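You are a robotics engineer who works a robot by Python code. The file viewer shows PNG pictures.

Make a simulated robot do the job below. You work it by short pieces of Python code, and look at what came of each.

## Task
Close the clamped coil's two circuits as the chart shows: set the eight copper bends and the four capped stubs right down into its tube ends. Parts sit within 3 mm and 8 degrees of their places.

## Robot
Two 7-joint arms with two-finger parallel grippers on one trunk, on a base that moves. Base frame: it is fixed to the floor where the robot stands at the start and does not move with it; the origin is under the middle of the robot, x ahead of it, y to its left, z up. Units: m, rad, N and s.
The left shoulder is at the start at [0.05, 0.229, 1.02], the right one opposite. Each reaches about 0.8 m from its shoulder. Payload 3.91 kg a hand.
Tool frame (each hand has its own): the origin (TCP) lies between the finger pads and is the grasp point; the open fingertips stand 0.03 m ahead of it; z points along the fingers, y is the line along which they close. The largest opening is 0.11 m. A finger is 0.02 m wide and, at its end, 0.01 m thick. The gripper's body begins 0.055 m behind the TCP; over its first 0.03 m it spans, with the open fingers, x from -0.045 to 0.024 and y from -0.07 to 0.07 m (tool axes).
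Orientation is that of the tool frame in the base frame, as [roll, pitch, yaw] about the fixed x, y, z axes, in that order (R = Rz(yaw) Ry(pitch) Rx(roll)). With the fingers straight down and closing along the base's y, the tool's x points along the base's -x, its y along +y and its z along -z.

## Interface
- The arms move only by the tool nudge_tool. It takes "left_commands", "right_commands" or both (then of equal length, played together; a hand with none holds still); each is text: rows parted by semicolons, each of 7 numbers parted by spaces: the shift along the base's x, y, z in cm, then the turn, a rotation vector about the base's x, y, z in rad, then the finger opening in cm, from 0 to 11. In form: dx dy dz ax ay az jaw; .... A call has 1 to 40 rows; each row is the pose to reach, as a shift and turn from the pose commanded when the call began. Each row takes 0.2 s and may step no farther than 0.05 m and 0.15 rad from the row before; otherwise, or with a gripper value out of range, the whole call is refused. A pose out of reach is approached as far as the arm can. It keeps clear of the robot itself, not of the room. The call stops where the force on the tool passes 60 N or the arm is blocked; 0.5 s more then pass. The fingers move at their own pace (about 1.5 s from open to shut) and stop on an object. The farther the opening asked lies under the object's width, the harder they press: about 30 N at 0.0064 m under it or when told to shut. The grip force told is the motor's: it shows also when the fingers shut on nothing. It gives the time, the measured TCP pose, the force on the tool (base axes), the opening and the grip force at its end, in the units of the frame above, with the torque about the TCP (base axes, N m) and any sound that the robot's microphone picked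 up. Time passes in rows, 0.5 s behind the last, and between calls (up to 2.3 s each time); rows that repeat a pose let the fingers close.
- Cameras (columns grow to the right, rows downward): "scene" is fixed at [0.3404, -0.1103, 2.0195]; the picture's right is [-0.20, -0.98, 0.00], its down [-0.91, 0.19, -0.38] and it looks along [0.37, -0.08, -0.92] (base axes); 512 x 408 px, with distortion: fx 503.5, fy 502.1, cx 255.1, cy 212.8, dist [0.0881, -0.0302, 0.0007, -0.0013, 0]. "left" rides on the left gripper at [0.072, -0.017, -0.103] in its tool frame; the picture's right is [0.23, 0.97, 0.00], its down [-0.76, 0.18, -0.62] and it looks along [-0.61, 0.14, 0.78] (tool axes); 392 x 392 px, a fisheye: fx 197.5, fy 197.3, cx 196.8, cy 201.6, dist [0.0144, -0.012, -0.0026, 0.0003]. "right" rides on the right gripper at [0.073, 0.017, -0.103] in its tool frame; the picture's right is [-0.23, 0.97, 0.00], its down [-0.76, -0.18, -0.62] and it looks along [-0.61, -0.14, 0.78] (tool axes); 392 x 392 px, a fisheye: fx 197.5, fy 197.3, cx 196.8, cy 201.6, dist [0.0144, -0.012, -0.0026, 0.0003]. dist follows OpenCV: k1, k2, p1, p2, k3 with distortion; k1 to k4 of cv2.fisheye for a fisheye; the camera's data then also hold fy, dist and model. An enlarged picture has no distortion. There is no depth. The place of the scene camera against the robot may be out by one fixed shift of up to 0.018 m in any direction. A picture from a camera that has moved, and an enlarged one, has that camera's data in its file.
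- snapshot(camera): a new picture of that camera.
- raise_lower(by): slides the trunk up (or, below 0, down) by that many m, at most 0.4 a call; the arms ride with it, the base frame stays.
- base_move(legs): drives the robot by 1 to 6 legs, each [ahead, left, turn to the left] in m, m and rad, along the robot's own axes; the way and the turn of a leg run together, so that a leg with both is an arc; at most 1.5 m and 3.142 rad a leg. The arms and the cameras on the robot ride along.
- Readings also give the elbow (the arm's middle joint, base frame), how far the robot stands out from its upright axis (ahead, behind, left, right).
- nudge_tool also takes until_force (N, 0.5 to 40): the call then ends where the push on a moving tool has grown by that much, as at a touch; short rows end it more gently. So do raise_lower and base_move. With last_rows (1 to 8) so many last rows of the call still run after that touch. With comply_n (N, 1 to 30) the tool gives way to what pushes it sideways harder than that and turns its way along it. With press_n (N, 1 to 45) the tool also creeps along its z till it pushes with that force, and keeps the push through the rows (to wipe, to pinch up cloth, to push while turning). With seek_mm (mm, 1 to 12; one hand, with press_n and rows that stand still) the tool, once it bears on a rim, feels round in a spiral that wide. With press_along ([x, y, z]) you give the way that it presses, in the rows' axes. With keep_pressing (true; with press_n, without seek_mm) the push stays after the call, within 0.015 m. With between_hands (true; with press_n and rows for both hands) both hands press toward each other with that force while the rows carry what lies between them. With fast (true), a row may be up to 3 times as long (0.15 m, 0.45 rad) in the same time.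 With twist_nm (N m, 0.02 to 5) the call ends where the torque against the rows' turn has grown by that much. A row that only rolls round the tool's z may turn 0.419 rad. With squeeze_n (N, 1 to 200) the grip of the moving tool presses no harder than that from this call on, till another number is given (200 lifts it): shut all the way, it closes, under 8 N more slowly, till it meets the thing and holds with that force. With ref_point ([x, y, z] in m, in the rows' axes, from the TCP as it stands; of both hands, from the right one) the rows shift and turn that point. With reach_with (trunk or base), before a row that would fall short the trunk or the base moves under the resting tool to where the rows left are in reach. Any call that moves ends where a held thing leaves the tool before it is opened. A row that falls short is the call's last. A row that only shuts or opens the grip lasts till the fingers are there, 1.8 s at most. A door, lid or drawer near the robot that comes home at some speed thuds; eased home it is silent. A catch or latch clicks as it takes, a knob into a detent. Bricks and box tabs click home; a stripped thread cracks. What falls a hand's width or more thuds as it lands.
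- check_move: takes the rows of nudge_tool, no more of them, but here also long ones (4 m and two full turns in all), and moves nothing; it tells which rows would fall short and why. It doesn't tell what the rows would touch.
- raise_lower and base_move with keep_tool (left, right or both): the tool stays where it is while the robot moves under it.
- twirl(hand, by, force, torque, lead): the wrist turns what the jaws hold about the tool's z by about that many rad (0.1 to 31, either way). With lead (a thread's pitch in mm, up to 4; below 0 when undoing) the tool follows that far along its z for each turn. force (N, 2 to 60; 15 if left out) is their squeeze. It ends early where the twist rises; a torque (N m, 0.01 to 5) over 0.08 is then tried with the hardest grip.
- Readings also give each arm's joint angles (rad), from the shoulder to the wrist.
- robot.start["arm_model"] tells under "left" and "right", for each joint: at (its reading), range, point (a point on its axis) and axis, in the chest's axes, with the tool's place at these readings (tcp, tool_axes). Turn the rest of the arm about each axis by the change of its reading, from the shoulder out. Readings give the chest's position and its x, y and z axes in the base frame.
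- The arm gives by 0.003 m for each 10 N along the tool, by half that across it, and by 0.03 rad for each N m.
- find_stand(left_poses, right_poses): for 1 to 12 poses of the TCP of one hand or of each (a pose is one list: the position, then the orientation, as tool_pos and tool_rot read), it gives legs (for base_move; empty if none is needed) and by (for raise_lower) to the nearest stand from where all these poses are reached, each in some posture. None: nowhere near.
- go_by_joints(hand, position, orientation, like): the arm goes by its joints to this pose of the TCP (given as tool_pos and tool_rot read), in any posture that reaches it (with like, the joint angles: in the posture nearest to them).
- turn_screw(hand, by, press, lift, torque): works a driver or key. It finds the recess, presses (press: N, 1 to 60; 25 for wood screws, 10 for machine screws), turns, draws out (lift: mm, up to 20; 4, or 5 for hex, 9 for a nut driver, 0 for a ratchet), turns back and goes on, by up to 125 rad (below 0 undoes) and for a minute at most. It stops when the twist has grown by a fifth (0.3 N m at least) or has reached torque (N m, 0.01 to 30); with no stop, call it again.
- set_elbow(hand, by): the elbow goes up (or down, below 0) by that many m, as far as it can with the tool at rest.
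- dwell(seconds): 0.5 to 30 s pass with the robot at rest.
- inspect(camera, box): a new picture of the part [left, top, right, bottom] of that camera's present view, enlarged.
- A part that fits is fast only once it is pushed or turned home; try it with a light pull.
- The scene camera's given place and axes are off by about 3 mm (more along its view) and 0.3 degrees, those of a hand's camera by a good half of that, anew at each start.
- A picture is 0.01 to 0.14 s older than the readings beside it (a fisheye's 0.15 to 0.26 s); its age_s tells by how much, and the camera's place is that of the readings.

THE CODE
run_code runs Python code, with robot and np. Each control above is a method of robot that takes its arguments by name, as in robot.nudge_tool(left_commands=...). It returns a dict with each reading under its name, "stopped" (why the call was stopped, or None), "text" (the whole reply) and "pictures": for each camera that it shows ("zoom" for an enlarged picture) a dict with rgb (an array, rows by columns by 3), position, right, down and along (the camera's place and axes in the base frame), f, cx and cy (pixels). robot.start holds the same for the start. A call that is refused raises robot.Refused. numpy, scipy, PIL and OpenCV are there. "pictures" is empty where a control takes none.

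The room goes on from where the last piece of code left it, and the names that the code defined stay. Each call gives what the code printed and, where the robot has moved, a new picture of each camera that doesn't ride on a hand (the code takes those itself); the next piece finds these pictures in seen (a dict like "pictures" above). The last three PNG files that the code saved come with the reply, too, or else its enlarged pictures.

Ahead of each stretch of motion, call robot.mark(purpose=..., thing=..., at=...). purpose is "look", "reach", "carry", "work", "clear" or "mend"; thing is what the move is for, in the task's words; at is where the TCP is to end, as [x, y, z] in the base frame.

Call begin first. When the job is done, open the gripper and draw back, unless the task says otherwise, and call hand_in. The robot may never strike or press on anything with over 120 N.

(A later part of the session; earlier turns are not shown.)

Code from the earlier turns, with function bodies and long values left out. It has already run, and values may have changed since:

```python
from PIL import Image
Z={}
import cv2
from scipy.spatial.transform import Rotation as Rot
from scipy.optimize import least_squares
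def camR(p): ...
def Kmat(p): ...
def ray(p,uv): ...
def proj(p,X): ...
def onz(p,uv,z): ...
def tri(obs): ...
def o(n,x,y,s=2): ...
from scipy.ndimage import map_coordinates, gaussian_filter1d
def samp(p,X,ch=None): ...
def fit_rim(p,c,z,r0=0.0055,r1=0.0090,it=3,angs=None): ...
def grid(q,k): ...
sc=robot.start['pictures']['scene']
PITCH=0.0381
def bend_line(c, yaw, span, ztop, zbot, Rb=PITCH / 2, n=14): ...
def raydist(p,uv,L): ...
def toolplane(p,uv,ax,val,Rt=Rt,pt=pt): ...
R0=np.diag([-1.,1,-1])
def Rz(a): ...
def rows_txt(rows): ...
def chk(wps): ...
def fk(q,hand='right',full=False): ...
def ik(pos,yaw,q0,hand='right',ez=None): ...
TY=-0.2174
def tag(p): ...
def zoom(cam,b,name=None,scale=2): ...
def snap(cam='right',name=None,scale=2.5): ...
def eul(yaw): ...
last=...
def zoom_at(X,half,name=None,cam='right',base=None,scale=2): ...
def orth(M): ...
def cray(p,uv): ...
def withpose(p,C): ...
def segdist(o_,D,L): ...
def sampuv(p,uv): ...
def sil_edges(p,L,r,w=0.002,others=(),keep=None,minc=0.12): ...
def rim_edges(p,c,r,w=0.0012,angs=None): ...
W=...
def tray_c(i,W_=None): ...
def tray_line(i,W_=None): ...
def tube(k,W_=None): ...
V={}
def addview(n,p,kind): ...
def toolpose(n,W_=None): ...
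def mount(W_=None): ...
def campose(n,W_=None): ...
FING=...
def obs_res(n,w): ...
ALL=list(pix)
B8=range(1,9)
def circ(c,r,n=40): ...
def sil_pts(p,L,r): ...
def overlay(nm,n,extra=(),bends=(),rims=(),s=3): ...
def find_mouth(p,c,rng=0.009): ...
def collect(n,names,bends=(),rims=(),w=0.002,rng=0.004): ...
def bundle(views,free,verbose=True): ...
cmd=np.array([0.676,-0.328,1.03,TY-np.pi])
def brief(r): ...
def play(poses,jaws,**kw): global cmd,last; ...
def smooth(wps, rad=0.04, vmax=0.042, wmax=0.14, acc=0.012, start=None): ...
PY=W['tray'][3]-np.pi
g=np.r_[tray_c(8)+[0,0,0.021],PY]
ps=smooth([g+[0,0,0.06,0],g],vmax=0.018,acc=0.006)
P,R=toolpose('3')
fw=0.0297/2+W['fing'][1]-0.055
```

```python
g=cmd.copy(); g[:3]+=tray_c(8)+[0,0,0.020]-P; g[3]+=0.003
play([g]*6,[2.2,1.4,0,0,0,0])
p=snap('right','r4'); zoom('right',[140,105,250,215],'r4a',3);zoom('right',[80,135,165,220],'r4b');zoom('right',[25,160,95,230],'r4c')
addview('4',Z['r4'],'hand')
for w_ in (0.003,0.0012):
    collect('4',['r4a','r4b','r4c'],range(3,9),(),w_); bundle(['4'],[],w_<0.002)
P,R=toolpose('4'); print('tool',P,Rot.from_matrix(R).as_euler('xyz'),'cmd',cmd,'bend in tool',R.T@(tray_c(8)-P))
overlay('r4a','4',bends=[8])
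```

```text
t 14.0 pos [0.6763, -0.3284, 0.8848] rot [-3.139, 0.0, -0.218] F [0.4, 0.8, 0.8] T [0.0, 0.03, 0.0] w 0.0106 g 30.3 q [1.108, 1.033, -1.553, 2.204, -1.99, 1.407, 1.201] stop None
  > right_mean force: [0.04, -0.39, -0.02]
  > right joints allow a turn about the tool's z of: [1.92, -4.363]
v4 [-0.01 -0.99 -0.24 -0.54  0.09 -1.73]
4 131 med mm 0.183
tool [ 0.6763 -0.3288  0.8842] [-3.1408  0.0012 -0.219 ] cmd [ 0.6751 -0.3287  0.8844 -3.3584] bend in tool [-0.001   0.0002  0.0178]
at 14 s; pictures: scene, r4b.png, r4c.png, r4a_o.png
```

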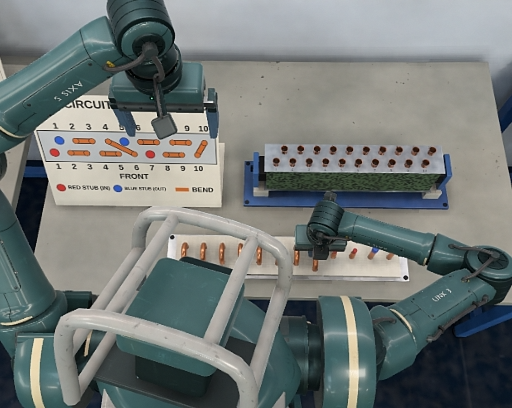

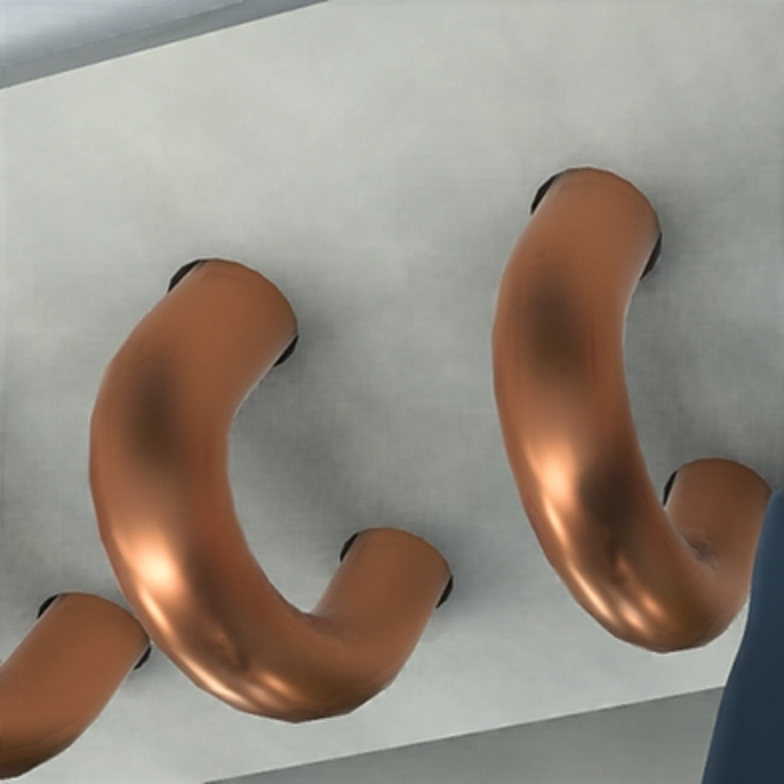

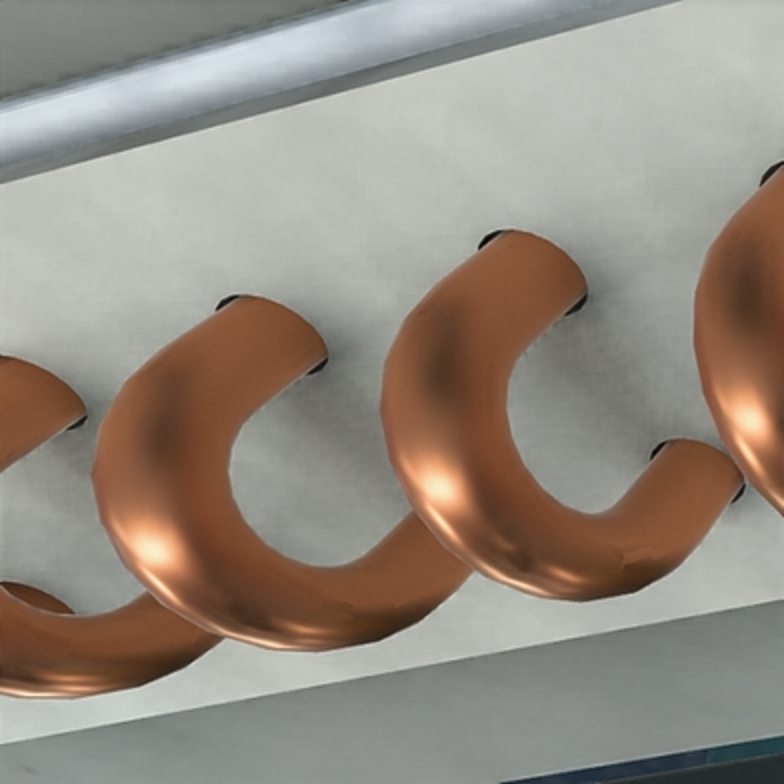

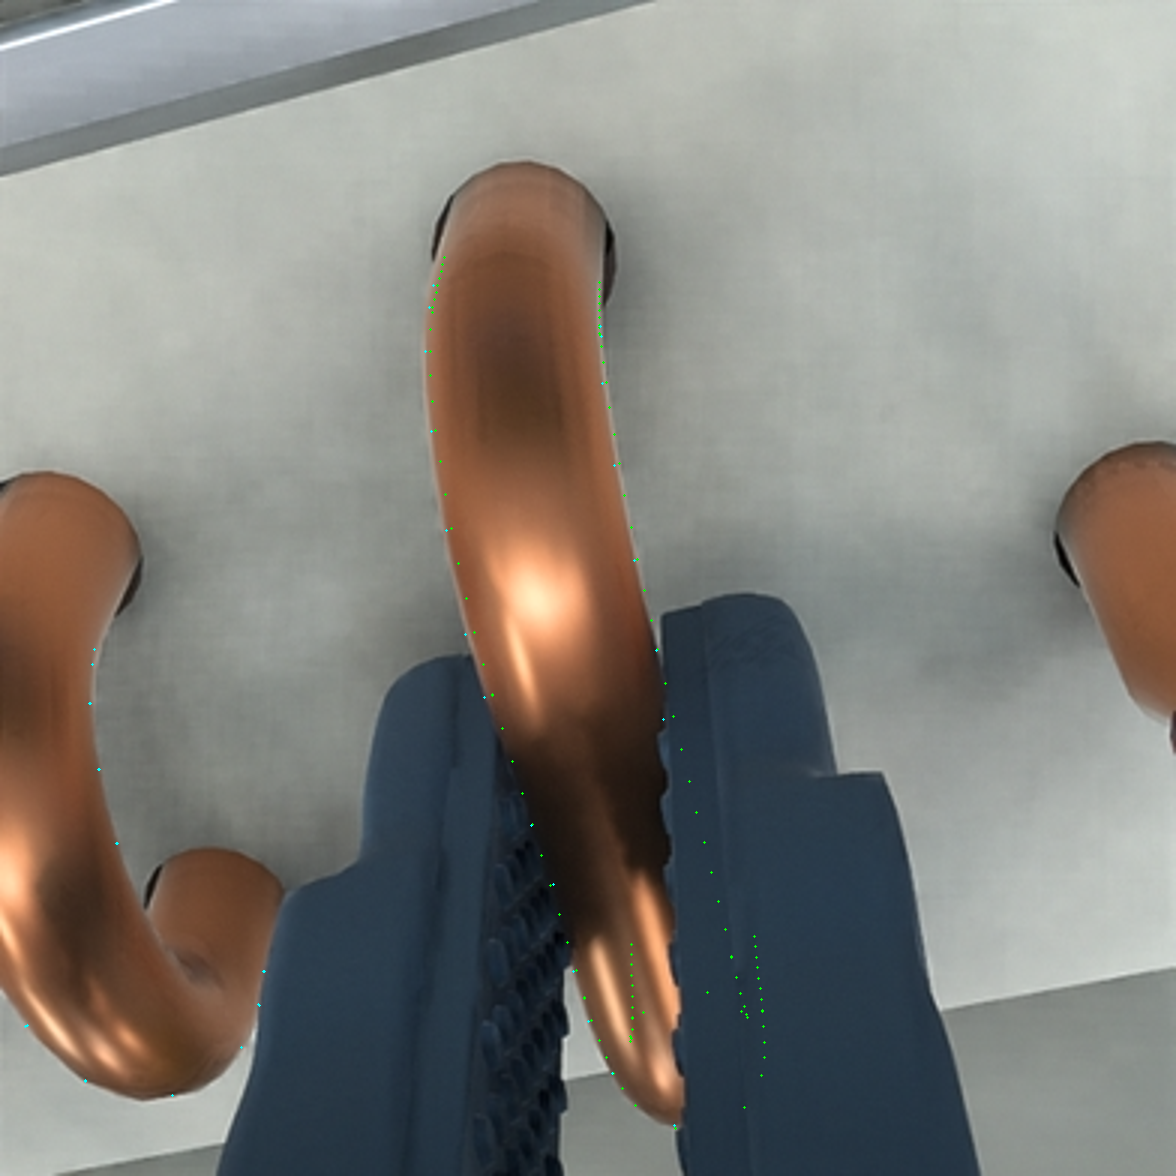

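```python
held=R.T@(tray_c(8)-P)
def place_pose(a,b,dyaw,held,z):
    c=(tube(a)+tube(b))/2; yaw=W['coil'][3]-np.pi+dyaw; off=Rz(yaw)@R0@held
    return np.array([c[0]-off[0],c[1]-off[1],z,yaw])
def carry_wps(tg,ztop):
    s=cmd.copy(); up=s+[0,0,0.085,0]; mid=s+(tg-s)*0.45; mid[3]=s[3]+(tg[3]-s[3])*0.6; mid[2]=ztop; ov=tg.copy(); ov[2]=ztop
    return [up,mid,ov,tg]
tg=place_pose('B4','F6',np.pi/3,held,1.058)
robot.mark(purpose='carry',thing='long copper bend',at=[tg[0],tg[1],1.03])
ps=smooth(carry_wps(tg,1.08),rad=[0.04,0.06,0.03],vmax=0.035,acc=0.008); print(len(ps)); print(ps)
play(ps,0)
p=snap('right','r5'); zoom('right',[130,95,260,225],'r5a',3)
```

```text
Traceback (most recent call last):
  File "code21", line 11, in <module>
    ps=smooth(carry_wps(tg,1.08),rad=[0.04,0.06,0.03],vmax=0.035,acc=0.008); print(len(ps)); print(ps)
  File "code18", line 41, in smooth
    P=[np.array(cmd if start is None else start,float)]+[np.array(w,float) for w in wps]; rad=np.broadcast_to(rad,len(P)); D=[P[0]]
                                                                                              ~~~~~~~~~~~~~~~^^^^^^^^^^^^
ValueError: operands could not be broadcast together with remapped shapes [original->remapped]: (3,)  and requested shape (5,)
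at 14 s; pictures: none, as the robot has not moved
```

```python
ps=smooth(carry_wps(tg,1.08),rad=[0.04,0.06,0.03,0,0],vmax=0.035,acc=0.008); print(len(ps)); print(ps)
play(ps,0)
p=snap('right','r5'); zoom('right',[130,95,260,225],'r5a',3)
```

```text
15
[[ 0.6751 -0.3287  0.889  -3.3584]
 [ 0.6751 -0.3287  0.9012 -3.3584]
 [ 0.6751 -0.3287  0.9211 -3.3584]
 [ 0.6765 -0.3295  0.9486 -3.3477]
 [ 0.686  -0.3349  0.9802 -3.2755]
 [ 0.7027 -0.3443  1.0063 -3.1482]
 [ 0.7202 -0.3543  1.0299 -3.0141]
 [ 0.7389 -0.3649  1.0518 -2.8801]
 [ 0.761  -0.3774  1.0682 -2.746 ]
 [ 0.7872 -0.3923  1.0779 -2.6119]
 [ 0.8162 -0.4088  1.08   -2.4858]
 [ 0.8402 -0.4224  1.0797 -2.3861]
 [ 0.8565 -0.4317  1.0742 -2.3182]
 [ 0.8585 -0.4328  1.0626 -2.31  ]
 [ 0.8585 -0.4328  1.058  -2.31  ]]
t 17.3 pos [0.8587, -0.4319, 1.0587] rot [3.141, -0.001, 0.833] F [-0.1, -0.6, -0.9] T [0.02, 0.02, -0.01] w 0.0106 g 29.9 q [1.501, 0.792, -1.339, 1.436, -1.646, 1.742, -0.422] stop None
  > right joints allow a turn about the tool's z of: [3.316, -2.443]
at 17 s; pictures: scene, r5.png, r5a.png
```

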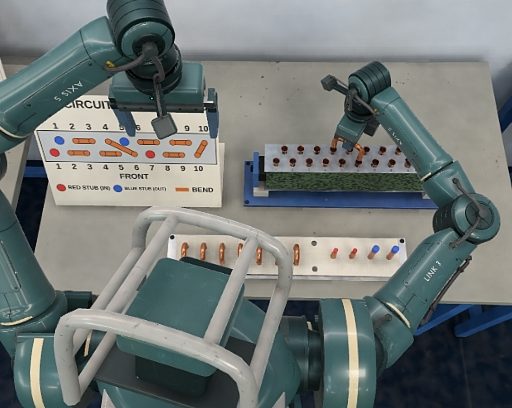

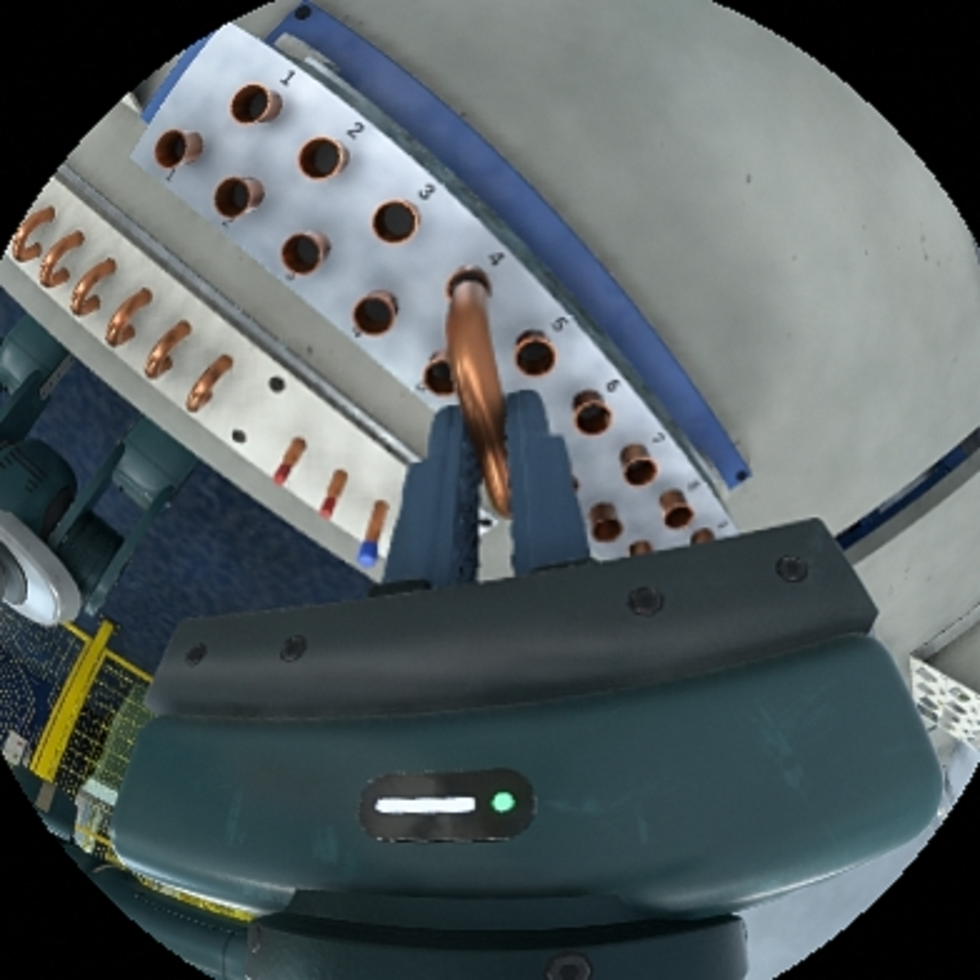

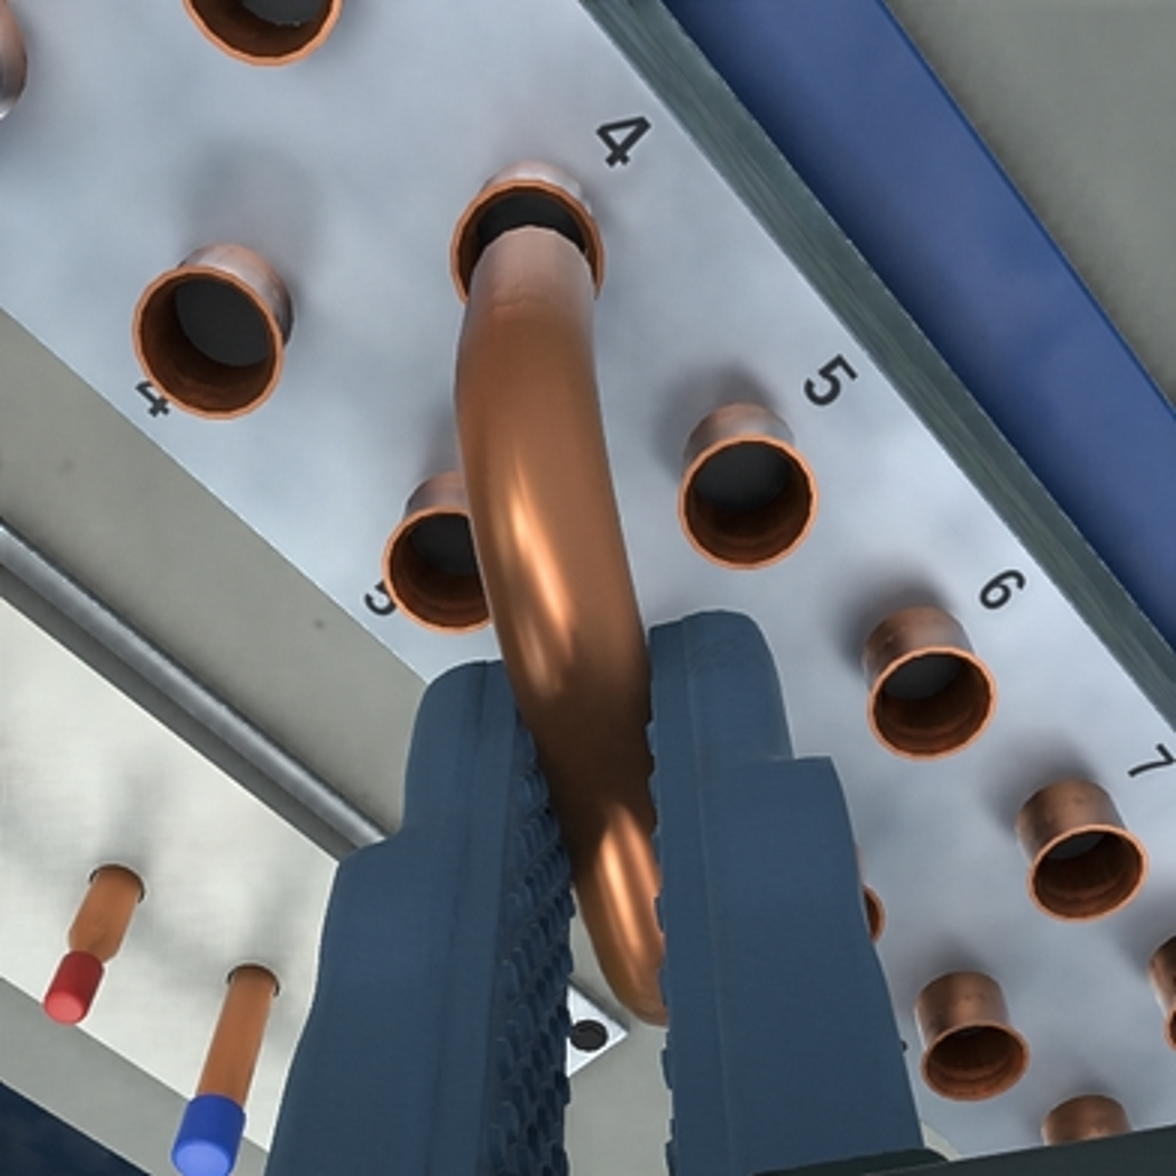

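```python
zoom('right',[50,25,150,125],'r5b');zoom('right',[105,65,185,145],'r5c');zoom('right',[195,120,285,210],'r5d');zoom('right',[5,85,100,180],'r5e')
zoom_at(cmd[:3]-[0,0,0.055],42,'s5',cam='scene',base=sc)
addview('5',Z['r5'],'hand')
vis=['F1','F2','F3','F4','B1','B2','B3','B5','B6','B7','B8','F8']
for w_ in (0.003,0.0012):
    collect('5',['r5b','r5c','r5d','r5e'],range(3,8),vis,w_,0.004); bundle(['s','1','2','3','4','5'],['tray','coil','dim','he','fing'],w_<0.002)
P,R=toolpose('5'); print('tool',P,Rot.from_matrix(R).as_euler('xyz'),'cmd',cmd)
c=P+R@held; L=bend_line(c,np.arctan2(R[1,0],R[0,0]),PITCH*3**.5,c[2],c[2]-0.041)
print('legs - tubes',(L[-1]-tube('B4'))*1000,(L[0]-tube('F6'))*1000)
ps5=withpose(Z['s5'],campose('s')); ph=withpose(Z['r5a'],campose('5'))
overlay('r5c','5',rims=ALL)
overlay('s5','s',extra=[sil_pts(ps5,L,0.0062),circ(L[0],0.0062),circ(L[-1],0.0062)],s=2)
overlay('r5a','5',extra=[sil_pts(ph,L,0.0062),circ(L[0],0.0062),circ(L[-1],0.0062)],rims=ALL)
```

```text
tray [ 674.98 -328.06  865.01 -214.03   45.  ]
coil [ 875.69 -270.43  979.21 -211.56]
dim [38.1   6.12  7.7 ]
he [ 1.98  0.09  0.09  1.14 -4.16 -0.24]
fing [10.04 55.8  29.93]
vs [-4.01 -8.06 -6.    3.73 -1.23  7.95]
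v1 [-5.29  3.08 -1.06  2.12  4.56  3.51]
v2 [ 0.02 -0.08 -1.9  -1.02  0.18  3.21]
v3 [ 0.81  0.88  0.45  0.2  -0.15 -1.3 ]
v4 [-0.1  -0.45 -0.95 -0.96  0.21 -1.07]
v5 [-0.12 -0.69  2.53  0.61  2.4  -0.79]
s 885 med mm 0.06
1 785 med mm 0.102
2 209 med mm 0.115
3 130 med mm 0.081
4 131 med mm 0.138
5 797 med mm 0.088
tool [ 0.8602 -0.4325  1.0605] [-3.1411 -0.0015  0.8303] cmd [ 0.8585 -0.4328  1.058  -2.31  ]
legs - tubes [ 2.0959 -1.2101 22.4646] [ 1.8305 -0.9754 22.4646]
at 17 s; pictures: r5c_o.png, s5_o.png, r5a_o.png
```

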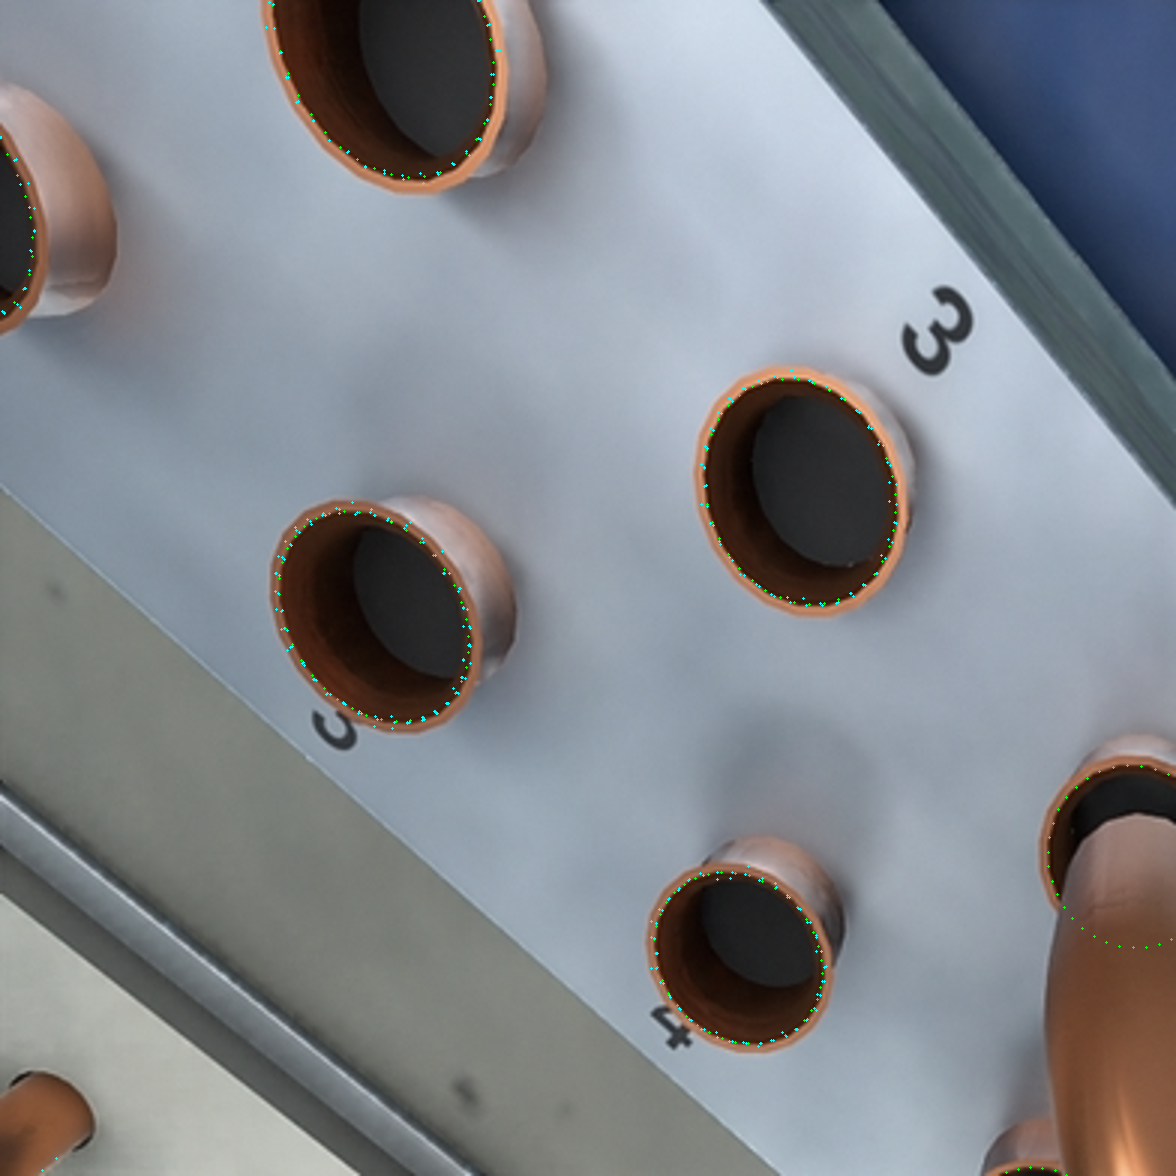

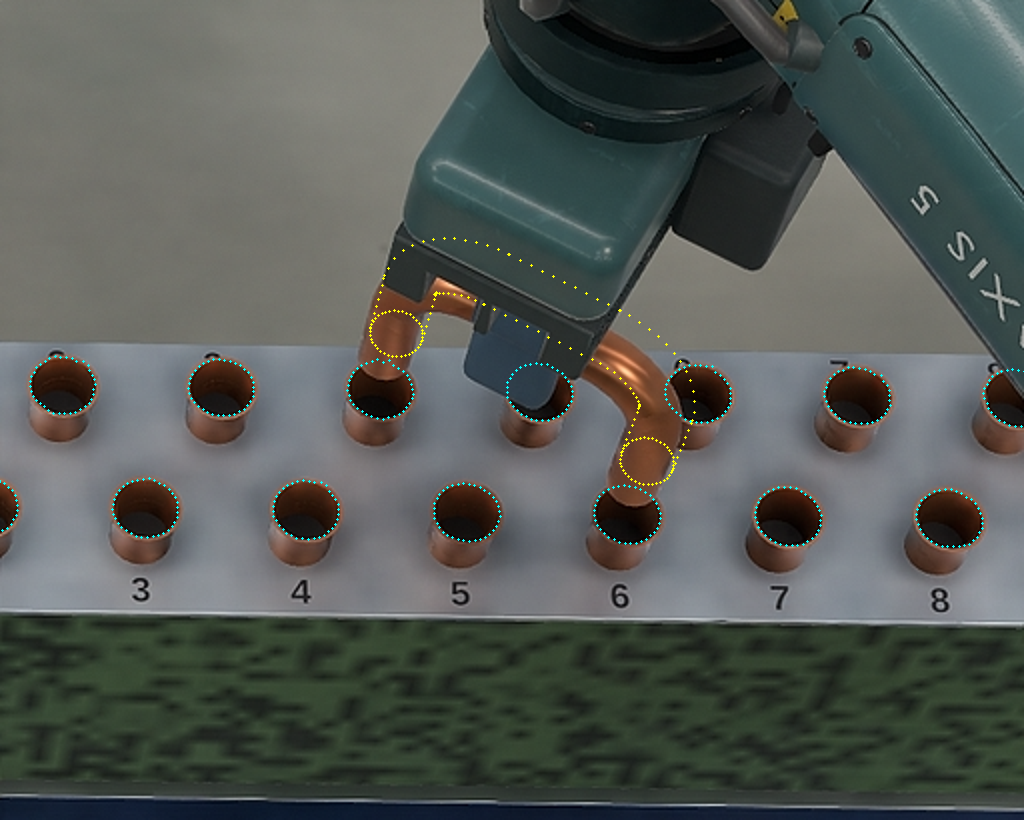

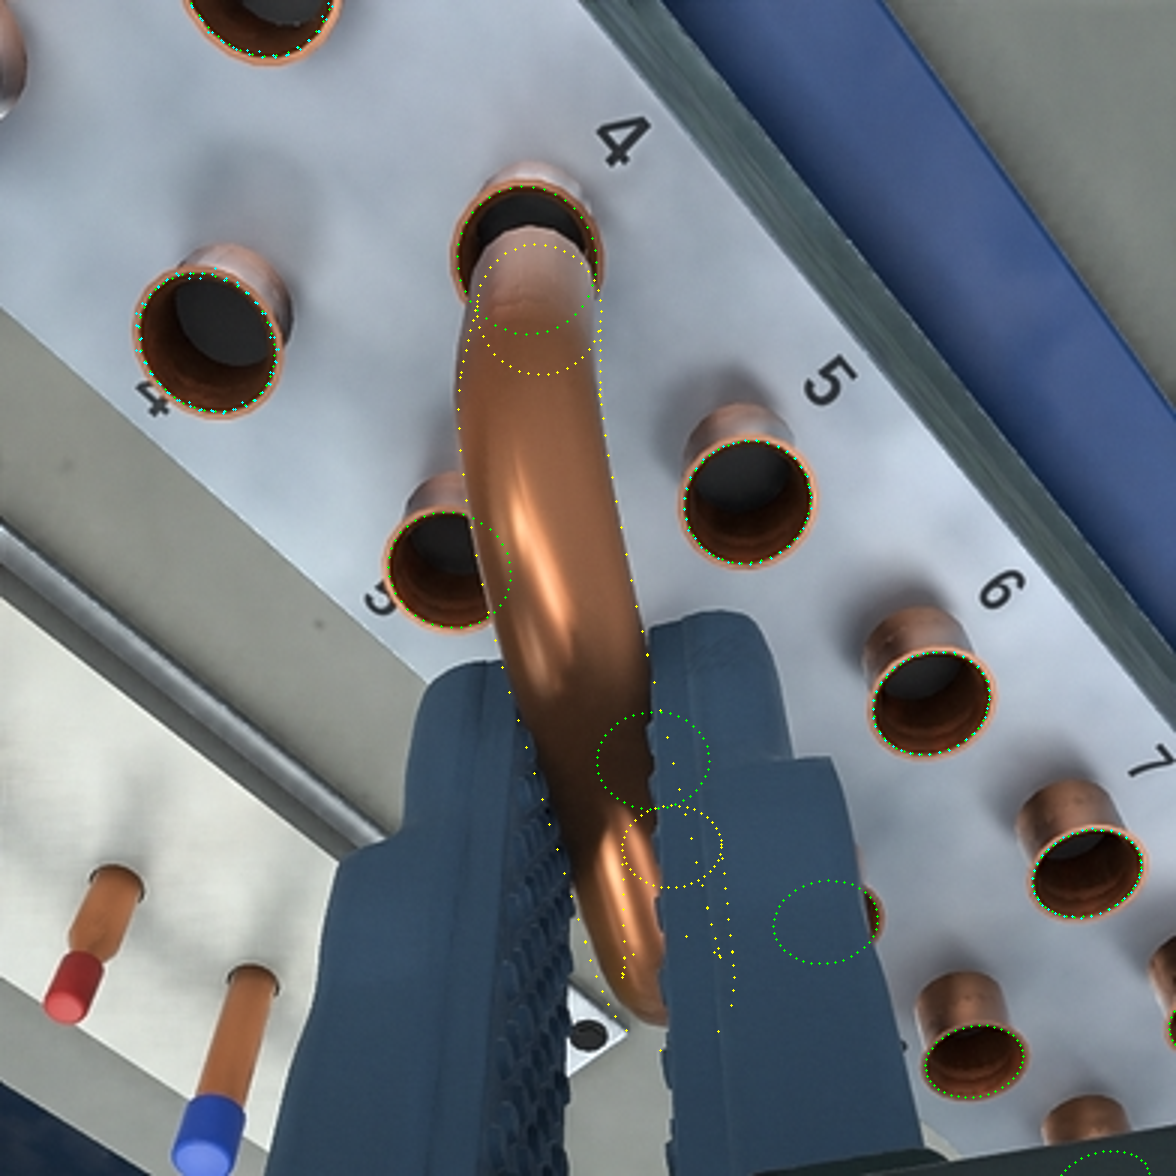

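```python
def rewarp(pa,pb):
    # picture a resampled into b's pixel grid (camera frame)
    H,Wd=pb['rgb'].shape[:2]; u,v=np.meshgrid(np.arange(Wd),np.arange(H))
    x=(u-pb['cx'])/pb['f']*pa['f']+pa['cx']; y=(v-pb['cy'])/pb['f']*pa['f']+pa['cy']
    return cv2.remap(pa['rgb'],x.astype(np.float32),y.astype(np.float32),cv2.INTER_CUBIC)
zoom('right',[140,105,250,215],'r5h')
a=Z['r4a']['rgb'].astype(float); b=Z['r5h']['rgb'].astype(float)
zoom_at(cmd[:3]-[0,0,0.055],24,'s5z',cam='scene',base=sc)
pl=snap('left'); zoom_at(cmd[:3]-[0,0,0.055],22,'l5z',cam='left',base=pl,scale=3)
Image.fromarray(((a+b)/2).astype(np.uint8)).resize((1176,1176),Image.BICUBIC).save('cmp.png')
```

```text
at 17 s; pictures: s5z.png, l5z.png, cmp.png
```

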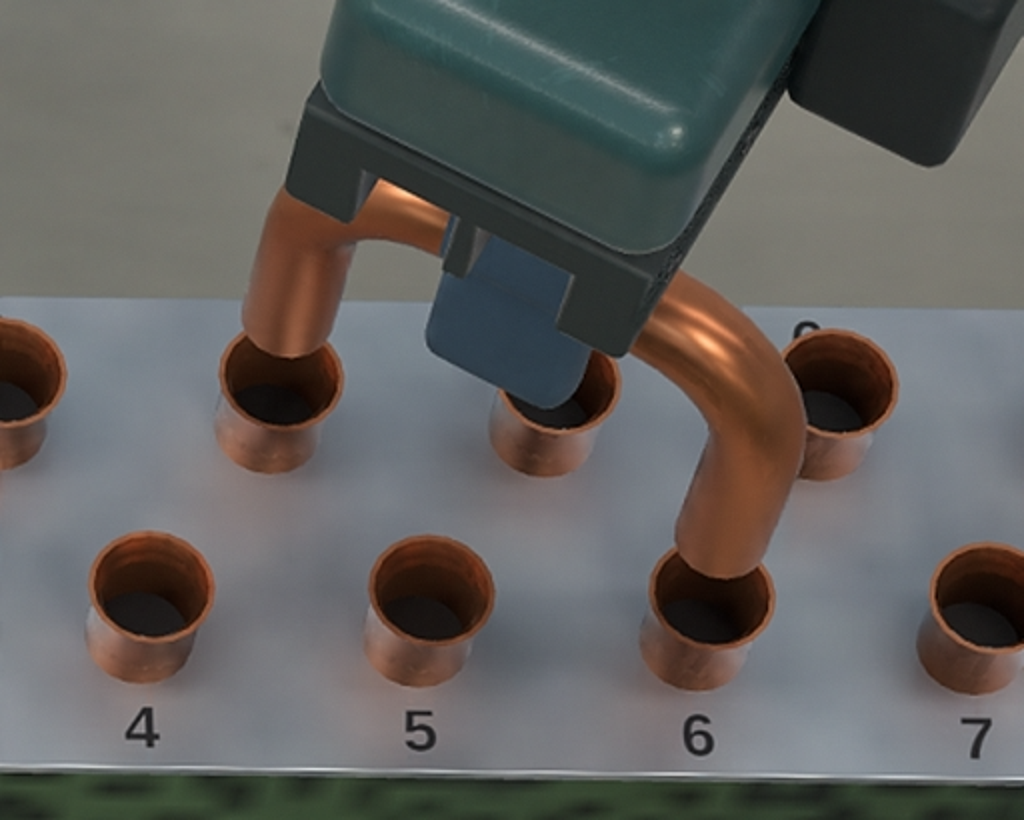

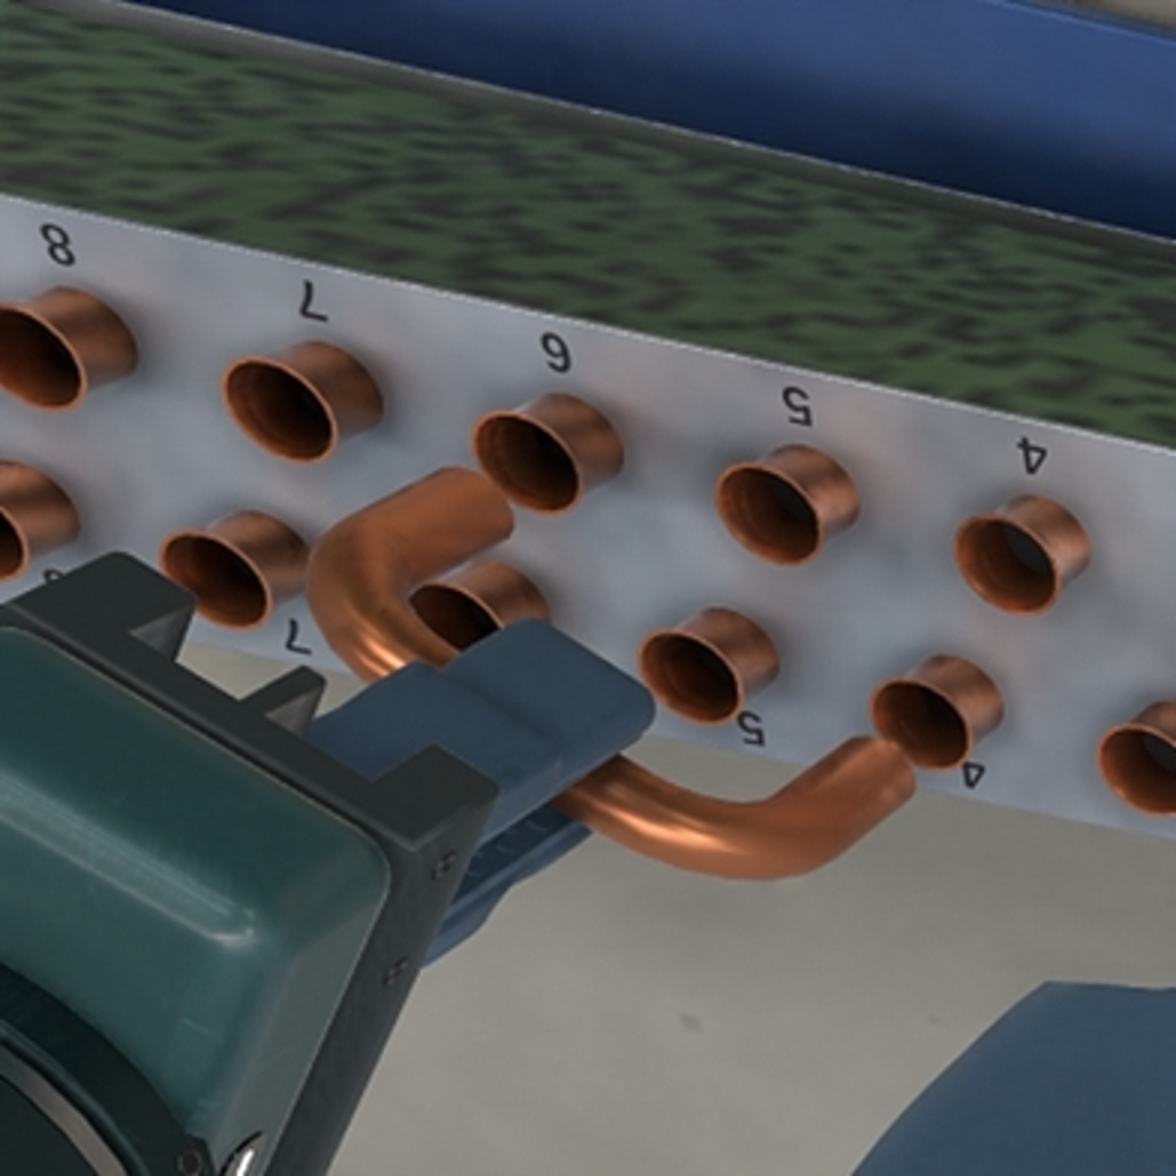

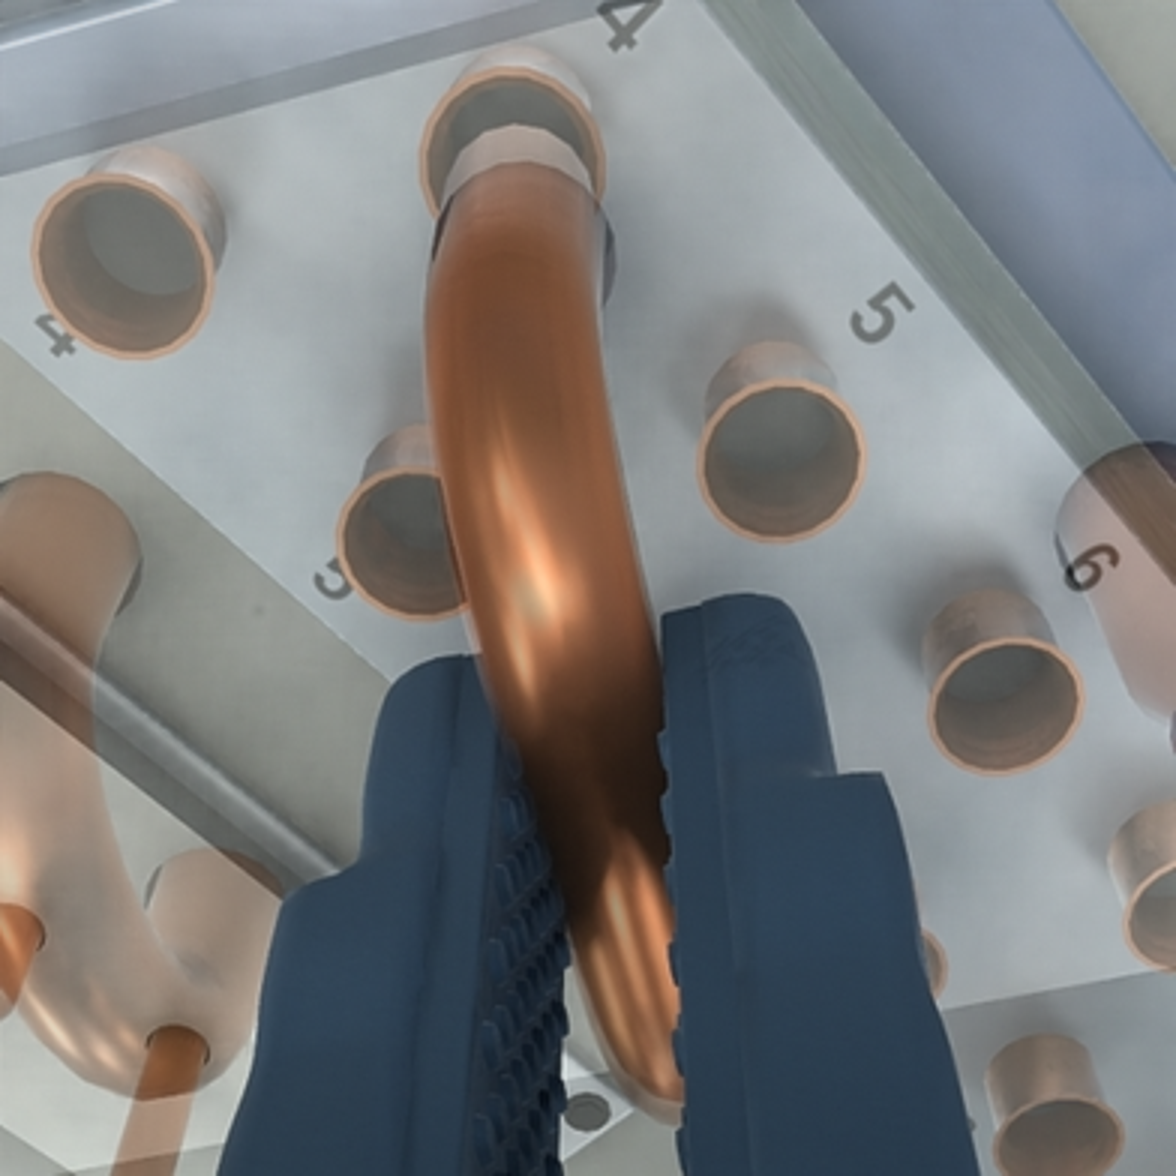

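```python
def part_line(x,span,leg):
    L=bend_line([0,0],0,span,0,-leg,PITCH/2); Rm=Rz(x[5])@Rot.from_rotvec([x[3],x[4],0]).as_matrix()
    return L@Rm.T+x[:3],Rm
def end_edges(p,c,Rm,r,w,L):
    v=Rm.T@(p['position']-c); a0=np.arctan2(v[1],v[0]); out=[]
    for a in a0+np.linspace(-1.3,1.3,13):
        n=Rm@[np.cos(a),np.sin(a),0]; Xo=c+n*(r+w); do=(Xo-p['position']); do/=np.linalg.norm(do)
        if segdist(p['position'],do[None],L[7:-7])[0]<r+w*0.5: continue
        uv=proj(p,c+np.outer(r+np.linspace(-w,w,61),n)); I=sampuv(p,uv)
        if np.isnan(I).any(): continue
        cc=(I[:,0]-I[:,2])/(I[:,0]+I[:,2]+10)
        if cc[:8].mean()-cc[-8:].mean()<0.07 or cc[-8:].mean()>0.13: continue
        px=np.linalg.norm(uv[1]-uv[0]); k=gaussian_filter1d(cc,max(1,1/px),order=1).argmin()
        g=abs(gaussian_filter1d(I@[.3,.59,.11],max(1,0.6/px),order=1)); h=int(1.5/px)+1; a_=max(k-h,0); k2=a_+g[a_:k+h+1].argmax()
        if g[k2]/px>6: k=k2
        if 2<k<58: out.append(uv[k])
    return np.array(out).reshape(-1,2)
def fit_bend(pics,x0,span,leg,legfree=False,ws=(0.004,0.0025,0.0012),r=0.0062):
    x=np.r_[x0,leg]; xp=x.copy()
    for w in ws:
        L,Rm=part_line(x,span,x[6]); E=[]
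        for p in pics:
            uv=sil_edges(p,L,r,w,minc=0.08); e0=end_edges(p,L[0],Rm,r,w,L); e1=end_edges(p,L[-1],Rm,r,w,L)
            E.append([np.atleast_2d(ray(p,u)) if len(u) else np.zeros((0,3)) for u in (uv,e0,e1)])
        def rs(x):
            L,Rm=part_line(x,span,x[6]); out=[]
            for p,(D,D0,D1) in zip(pics,E):
                o_=p['position']; e=[segdist(o_,D,L)-r] if len(D) else [np.zeros(0)]
                for DD,c in ((D0,L[0]),(D1,L[-1])):
                    X=o_+DD*(((c-o_)@Rm[:,2])/(DD@Rm[:,2]))[:,None]; e.append(np.linalg.norm(X-c,axis=1)-r)
                out.append(np.concatenate(e))
            return out
        def f(x):
            e=np.concatenate(rs(x))/(w/6)
            return np.r_[np.sign(e)*np.sqrt(np.log1p(e*e)),(x-xp)/[.003,.003,.003,.03,.05,.02,.01 if legfree else 1e-5]]
        x=least_squares(f,x,x_scale=[1e-3]*3+[1e-2]*3+[1e-3]).x
    print('  edges',[[len(d) for d in e] for e in E],'med',[round(float(np.median(abs(e)))*1000,2) if len(e) else None for e in rs(x)])
    return x
zoom_at(tube('F3'),32,'l5a',cam='left',base=pl); zoom_at(tube('F8'),26,'l5b',cam='left',base=pl); zoom_at(tray_c(4),50,'l5t',cam='left',base=pl)
addview('L',pl,'scene')
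for w_,rg in ((0.005,0.009),(0.0015,0.003)):
    collect('L',['l5a','l5b','l5z','l5t'],range(1,8),['F%d'%i for i in range(1,11)]+['B2','B3','B4','B5','B7'],w_,rg); bundle(['L'],[],w_<0.002)
pics=[withpose(Z['s5z'],campose('s')),withpose(Z['l5z'],campose('L')),withpose(Z['r5h'],campose('5'))]
x=fit_bend(pics,np.r_[P+R@held-[0,0,0.003],0,0,np.arctan2(R[1,0],R[0,0])],PITCH*3**.5,0.044,True)
L,Rm=part_line(x,PITCH*3**.5,x[6]); print(x,'legs - tubes',(L[-1]-tube('B4'))*1000,(L[0]-tube('F6'))*1000,'in tool',R.T@(x[:3]-P))
for nm,n,p,s_ in zip(['s5z','l5z','r5h'],['s','L','5'],pics,[2,3,3]): overlay(nm,n,extra=[sil_pts(p,L,0.0062),circ(L[0],0.0062),circ(L[-1],0.0062)],rims=ALL,s=s_)
```

```text
vL [-2.83  1.55 -1.31  0.77 -0.88  2.2 ]
L 981 med mm 0.136
  edges [[37, 4, 5], [73, 5, 8], [62, 0, 6]] med [0.55, 0.09, 0.12]
[ 0.86   -0.4326  1.0384  0.0198 -0.0038  0.8289  0.0428] legs - tubes [ 1.8124  0.1234 16.5842] [ 1.4781  0.4217 16.3303] in tool [-0.0003 -0.0001  0.0221]
at 17 s; pictures: s5z_o.png, l5z_o.png, r5h_o.png
```

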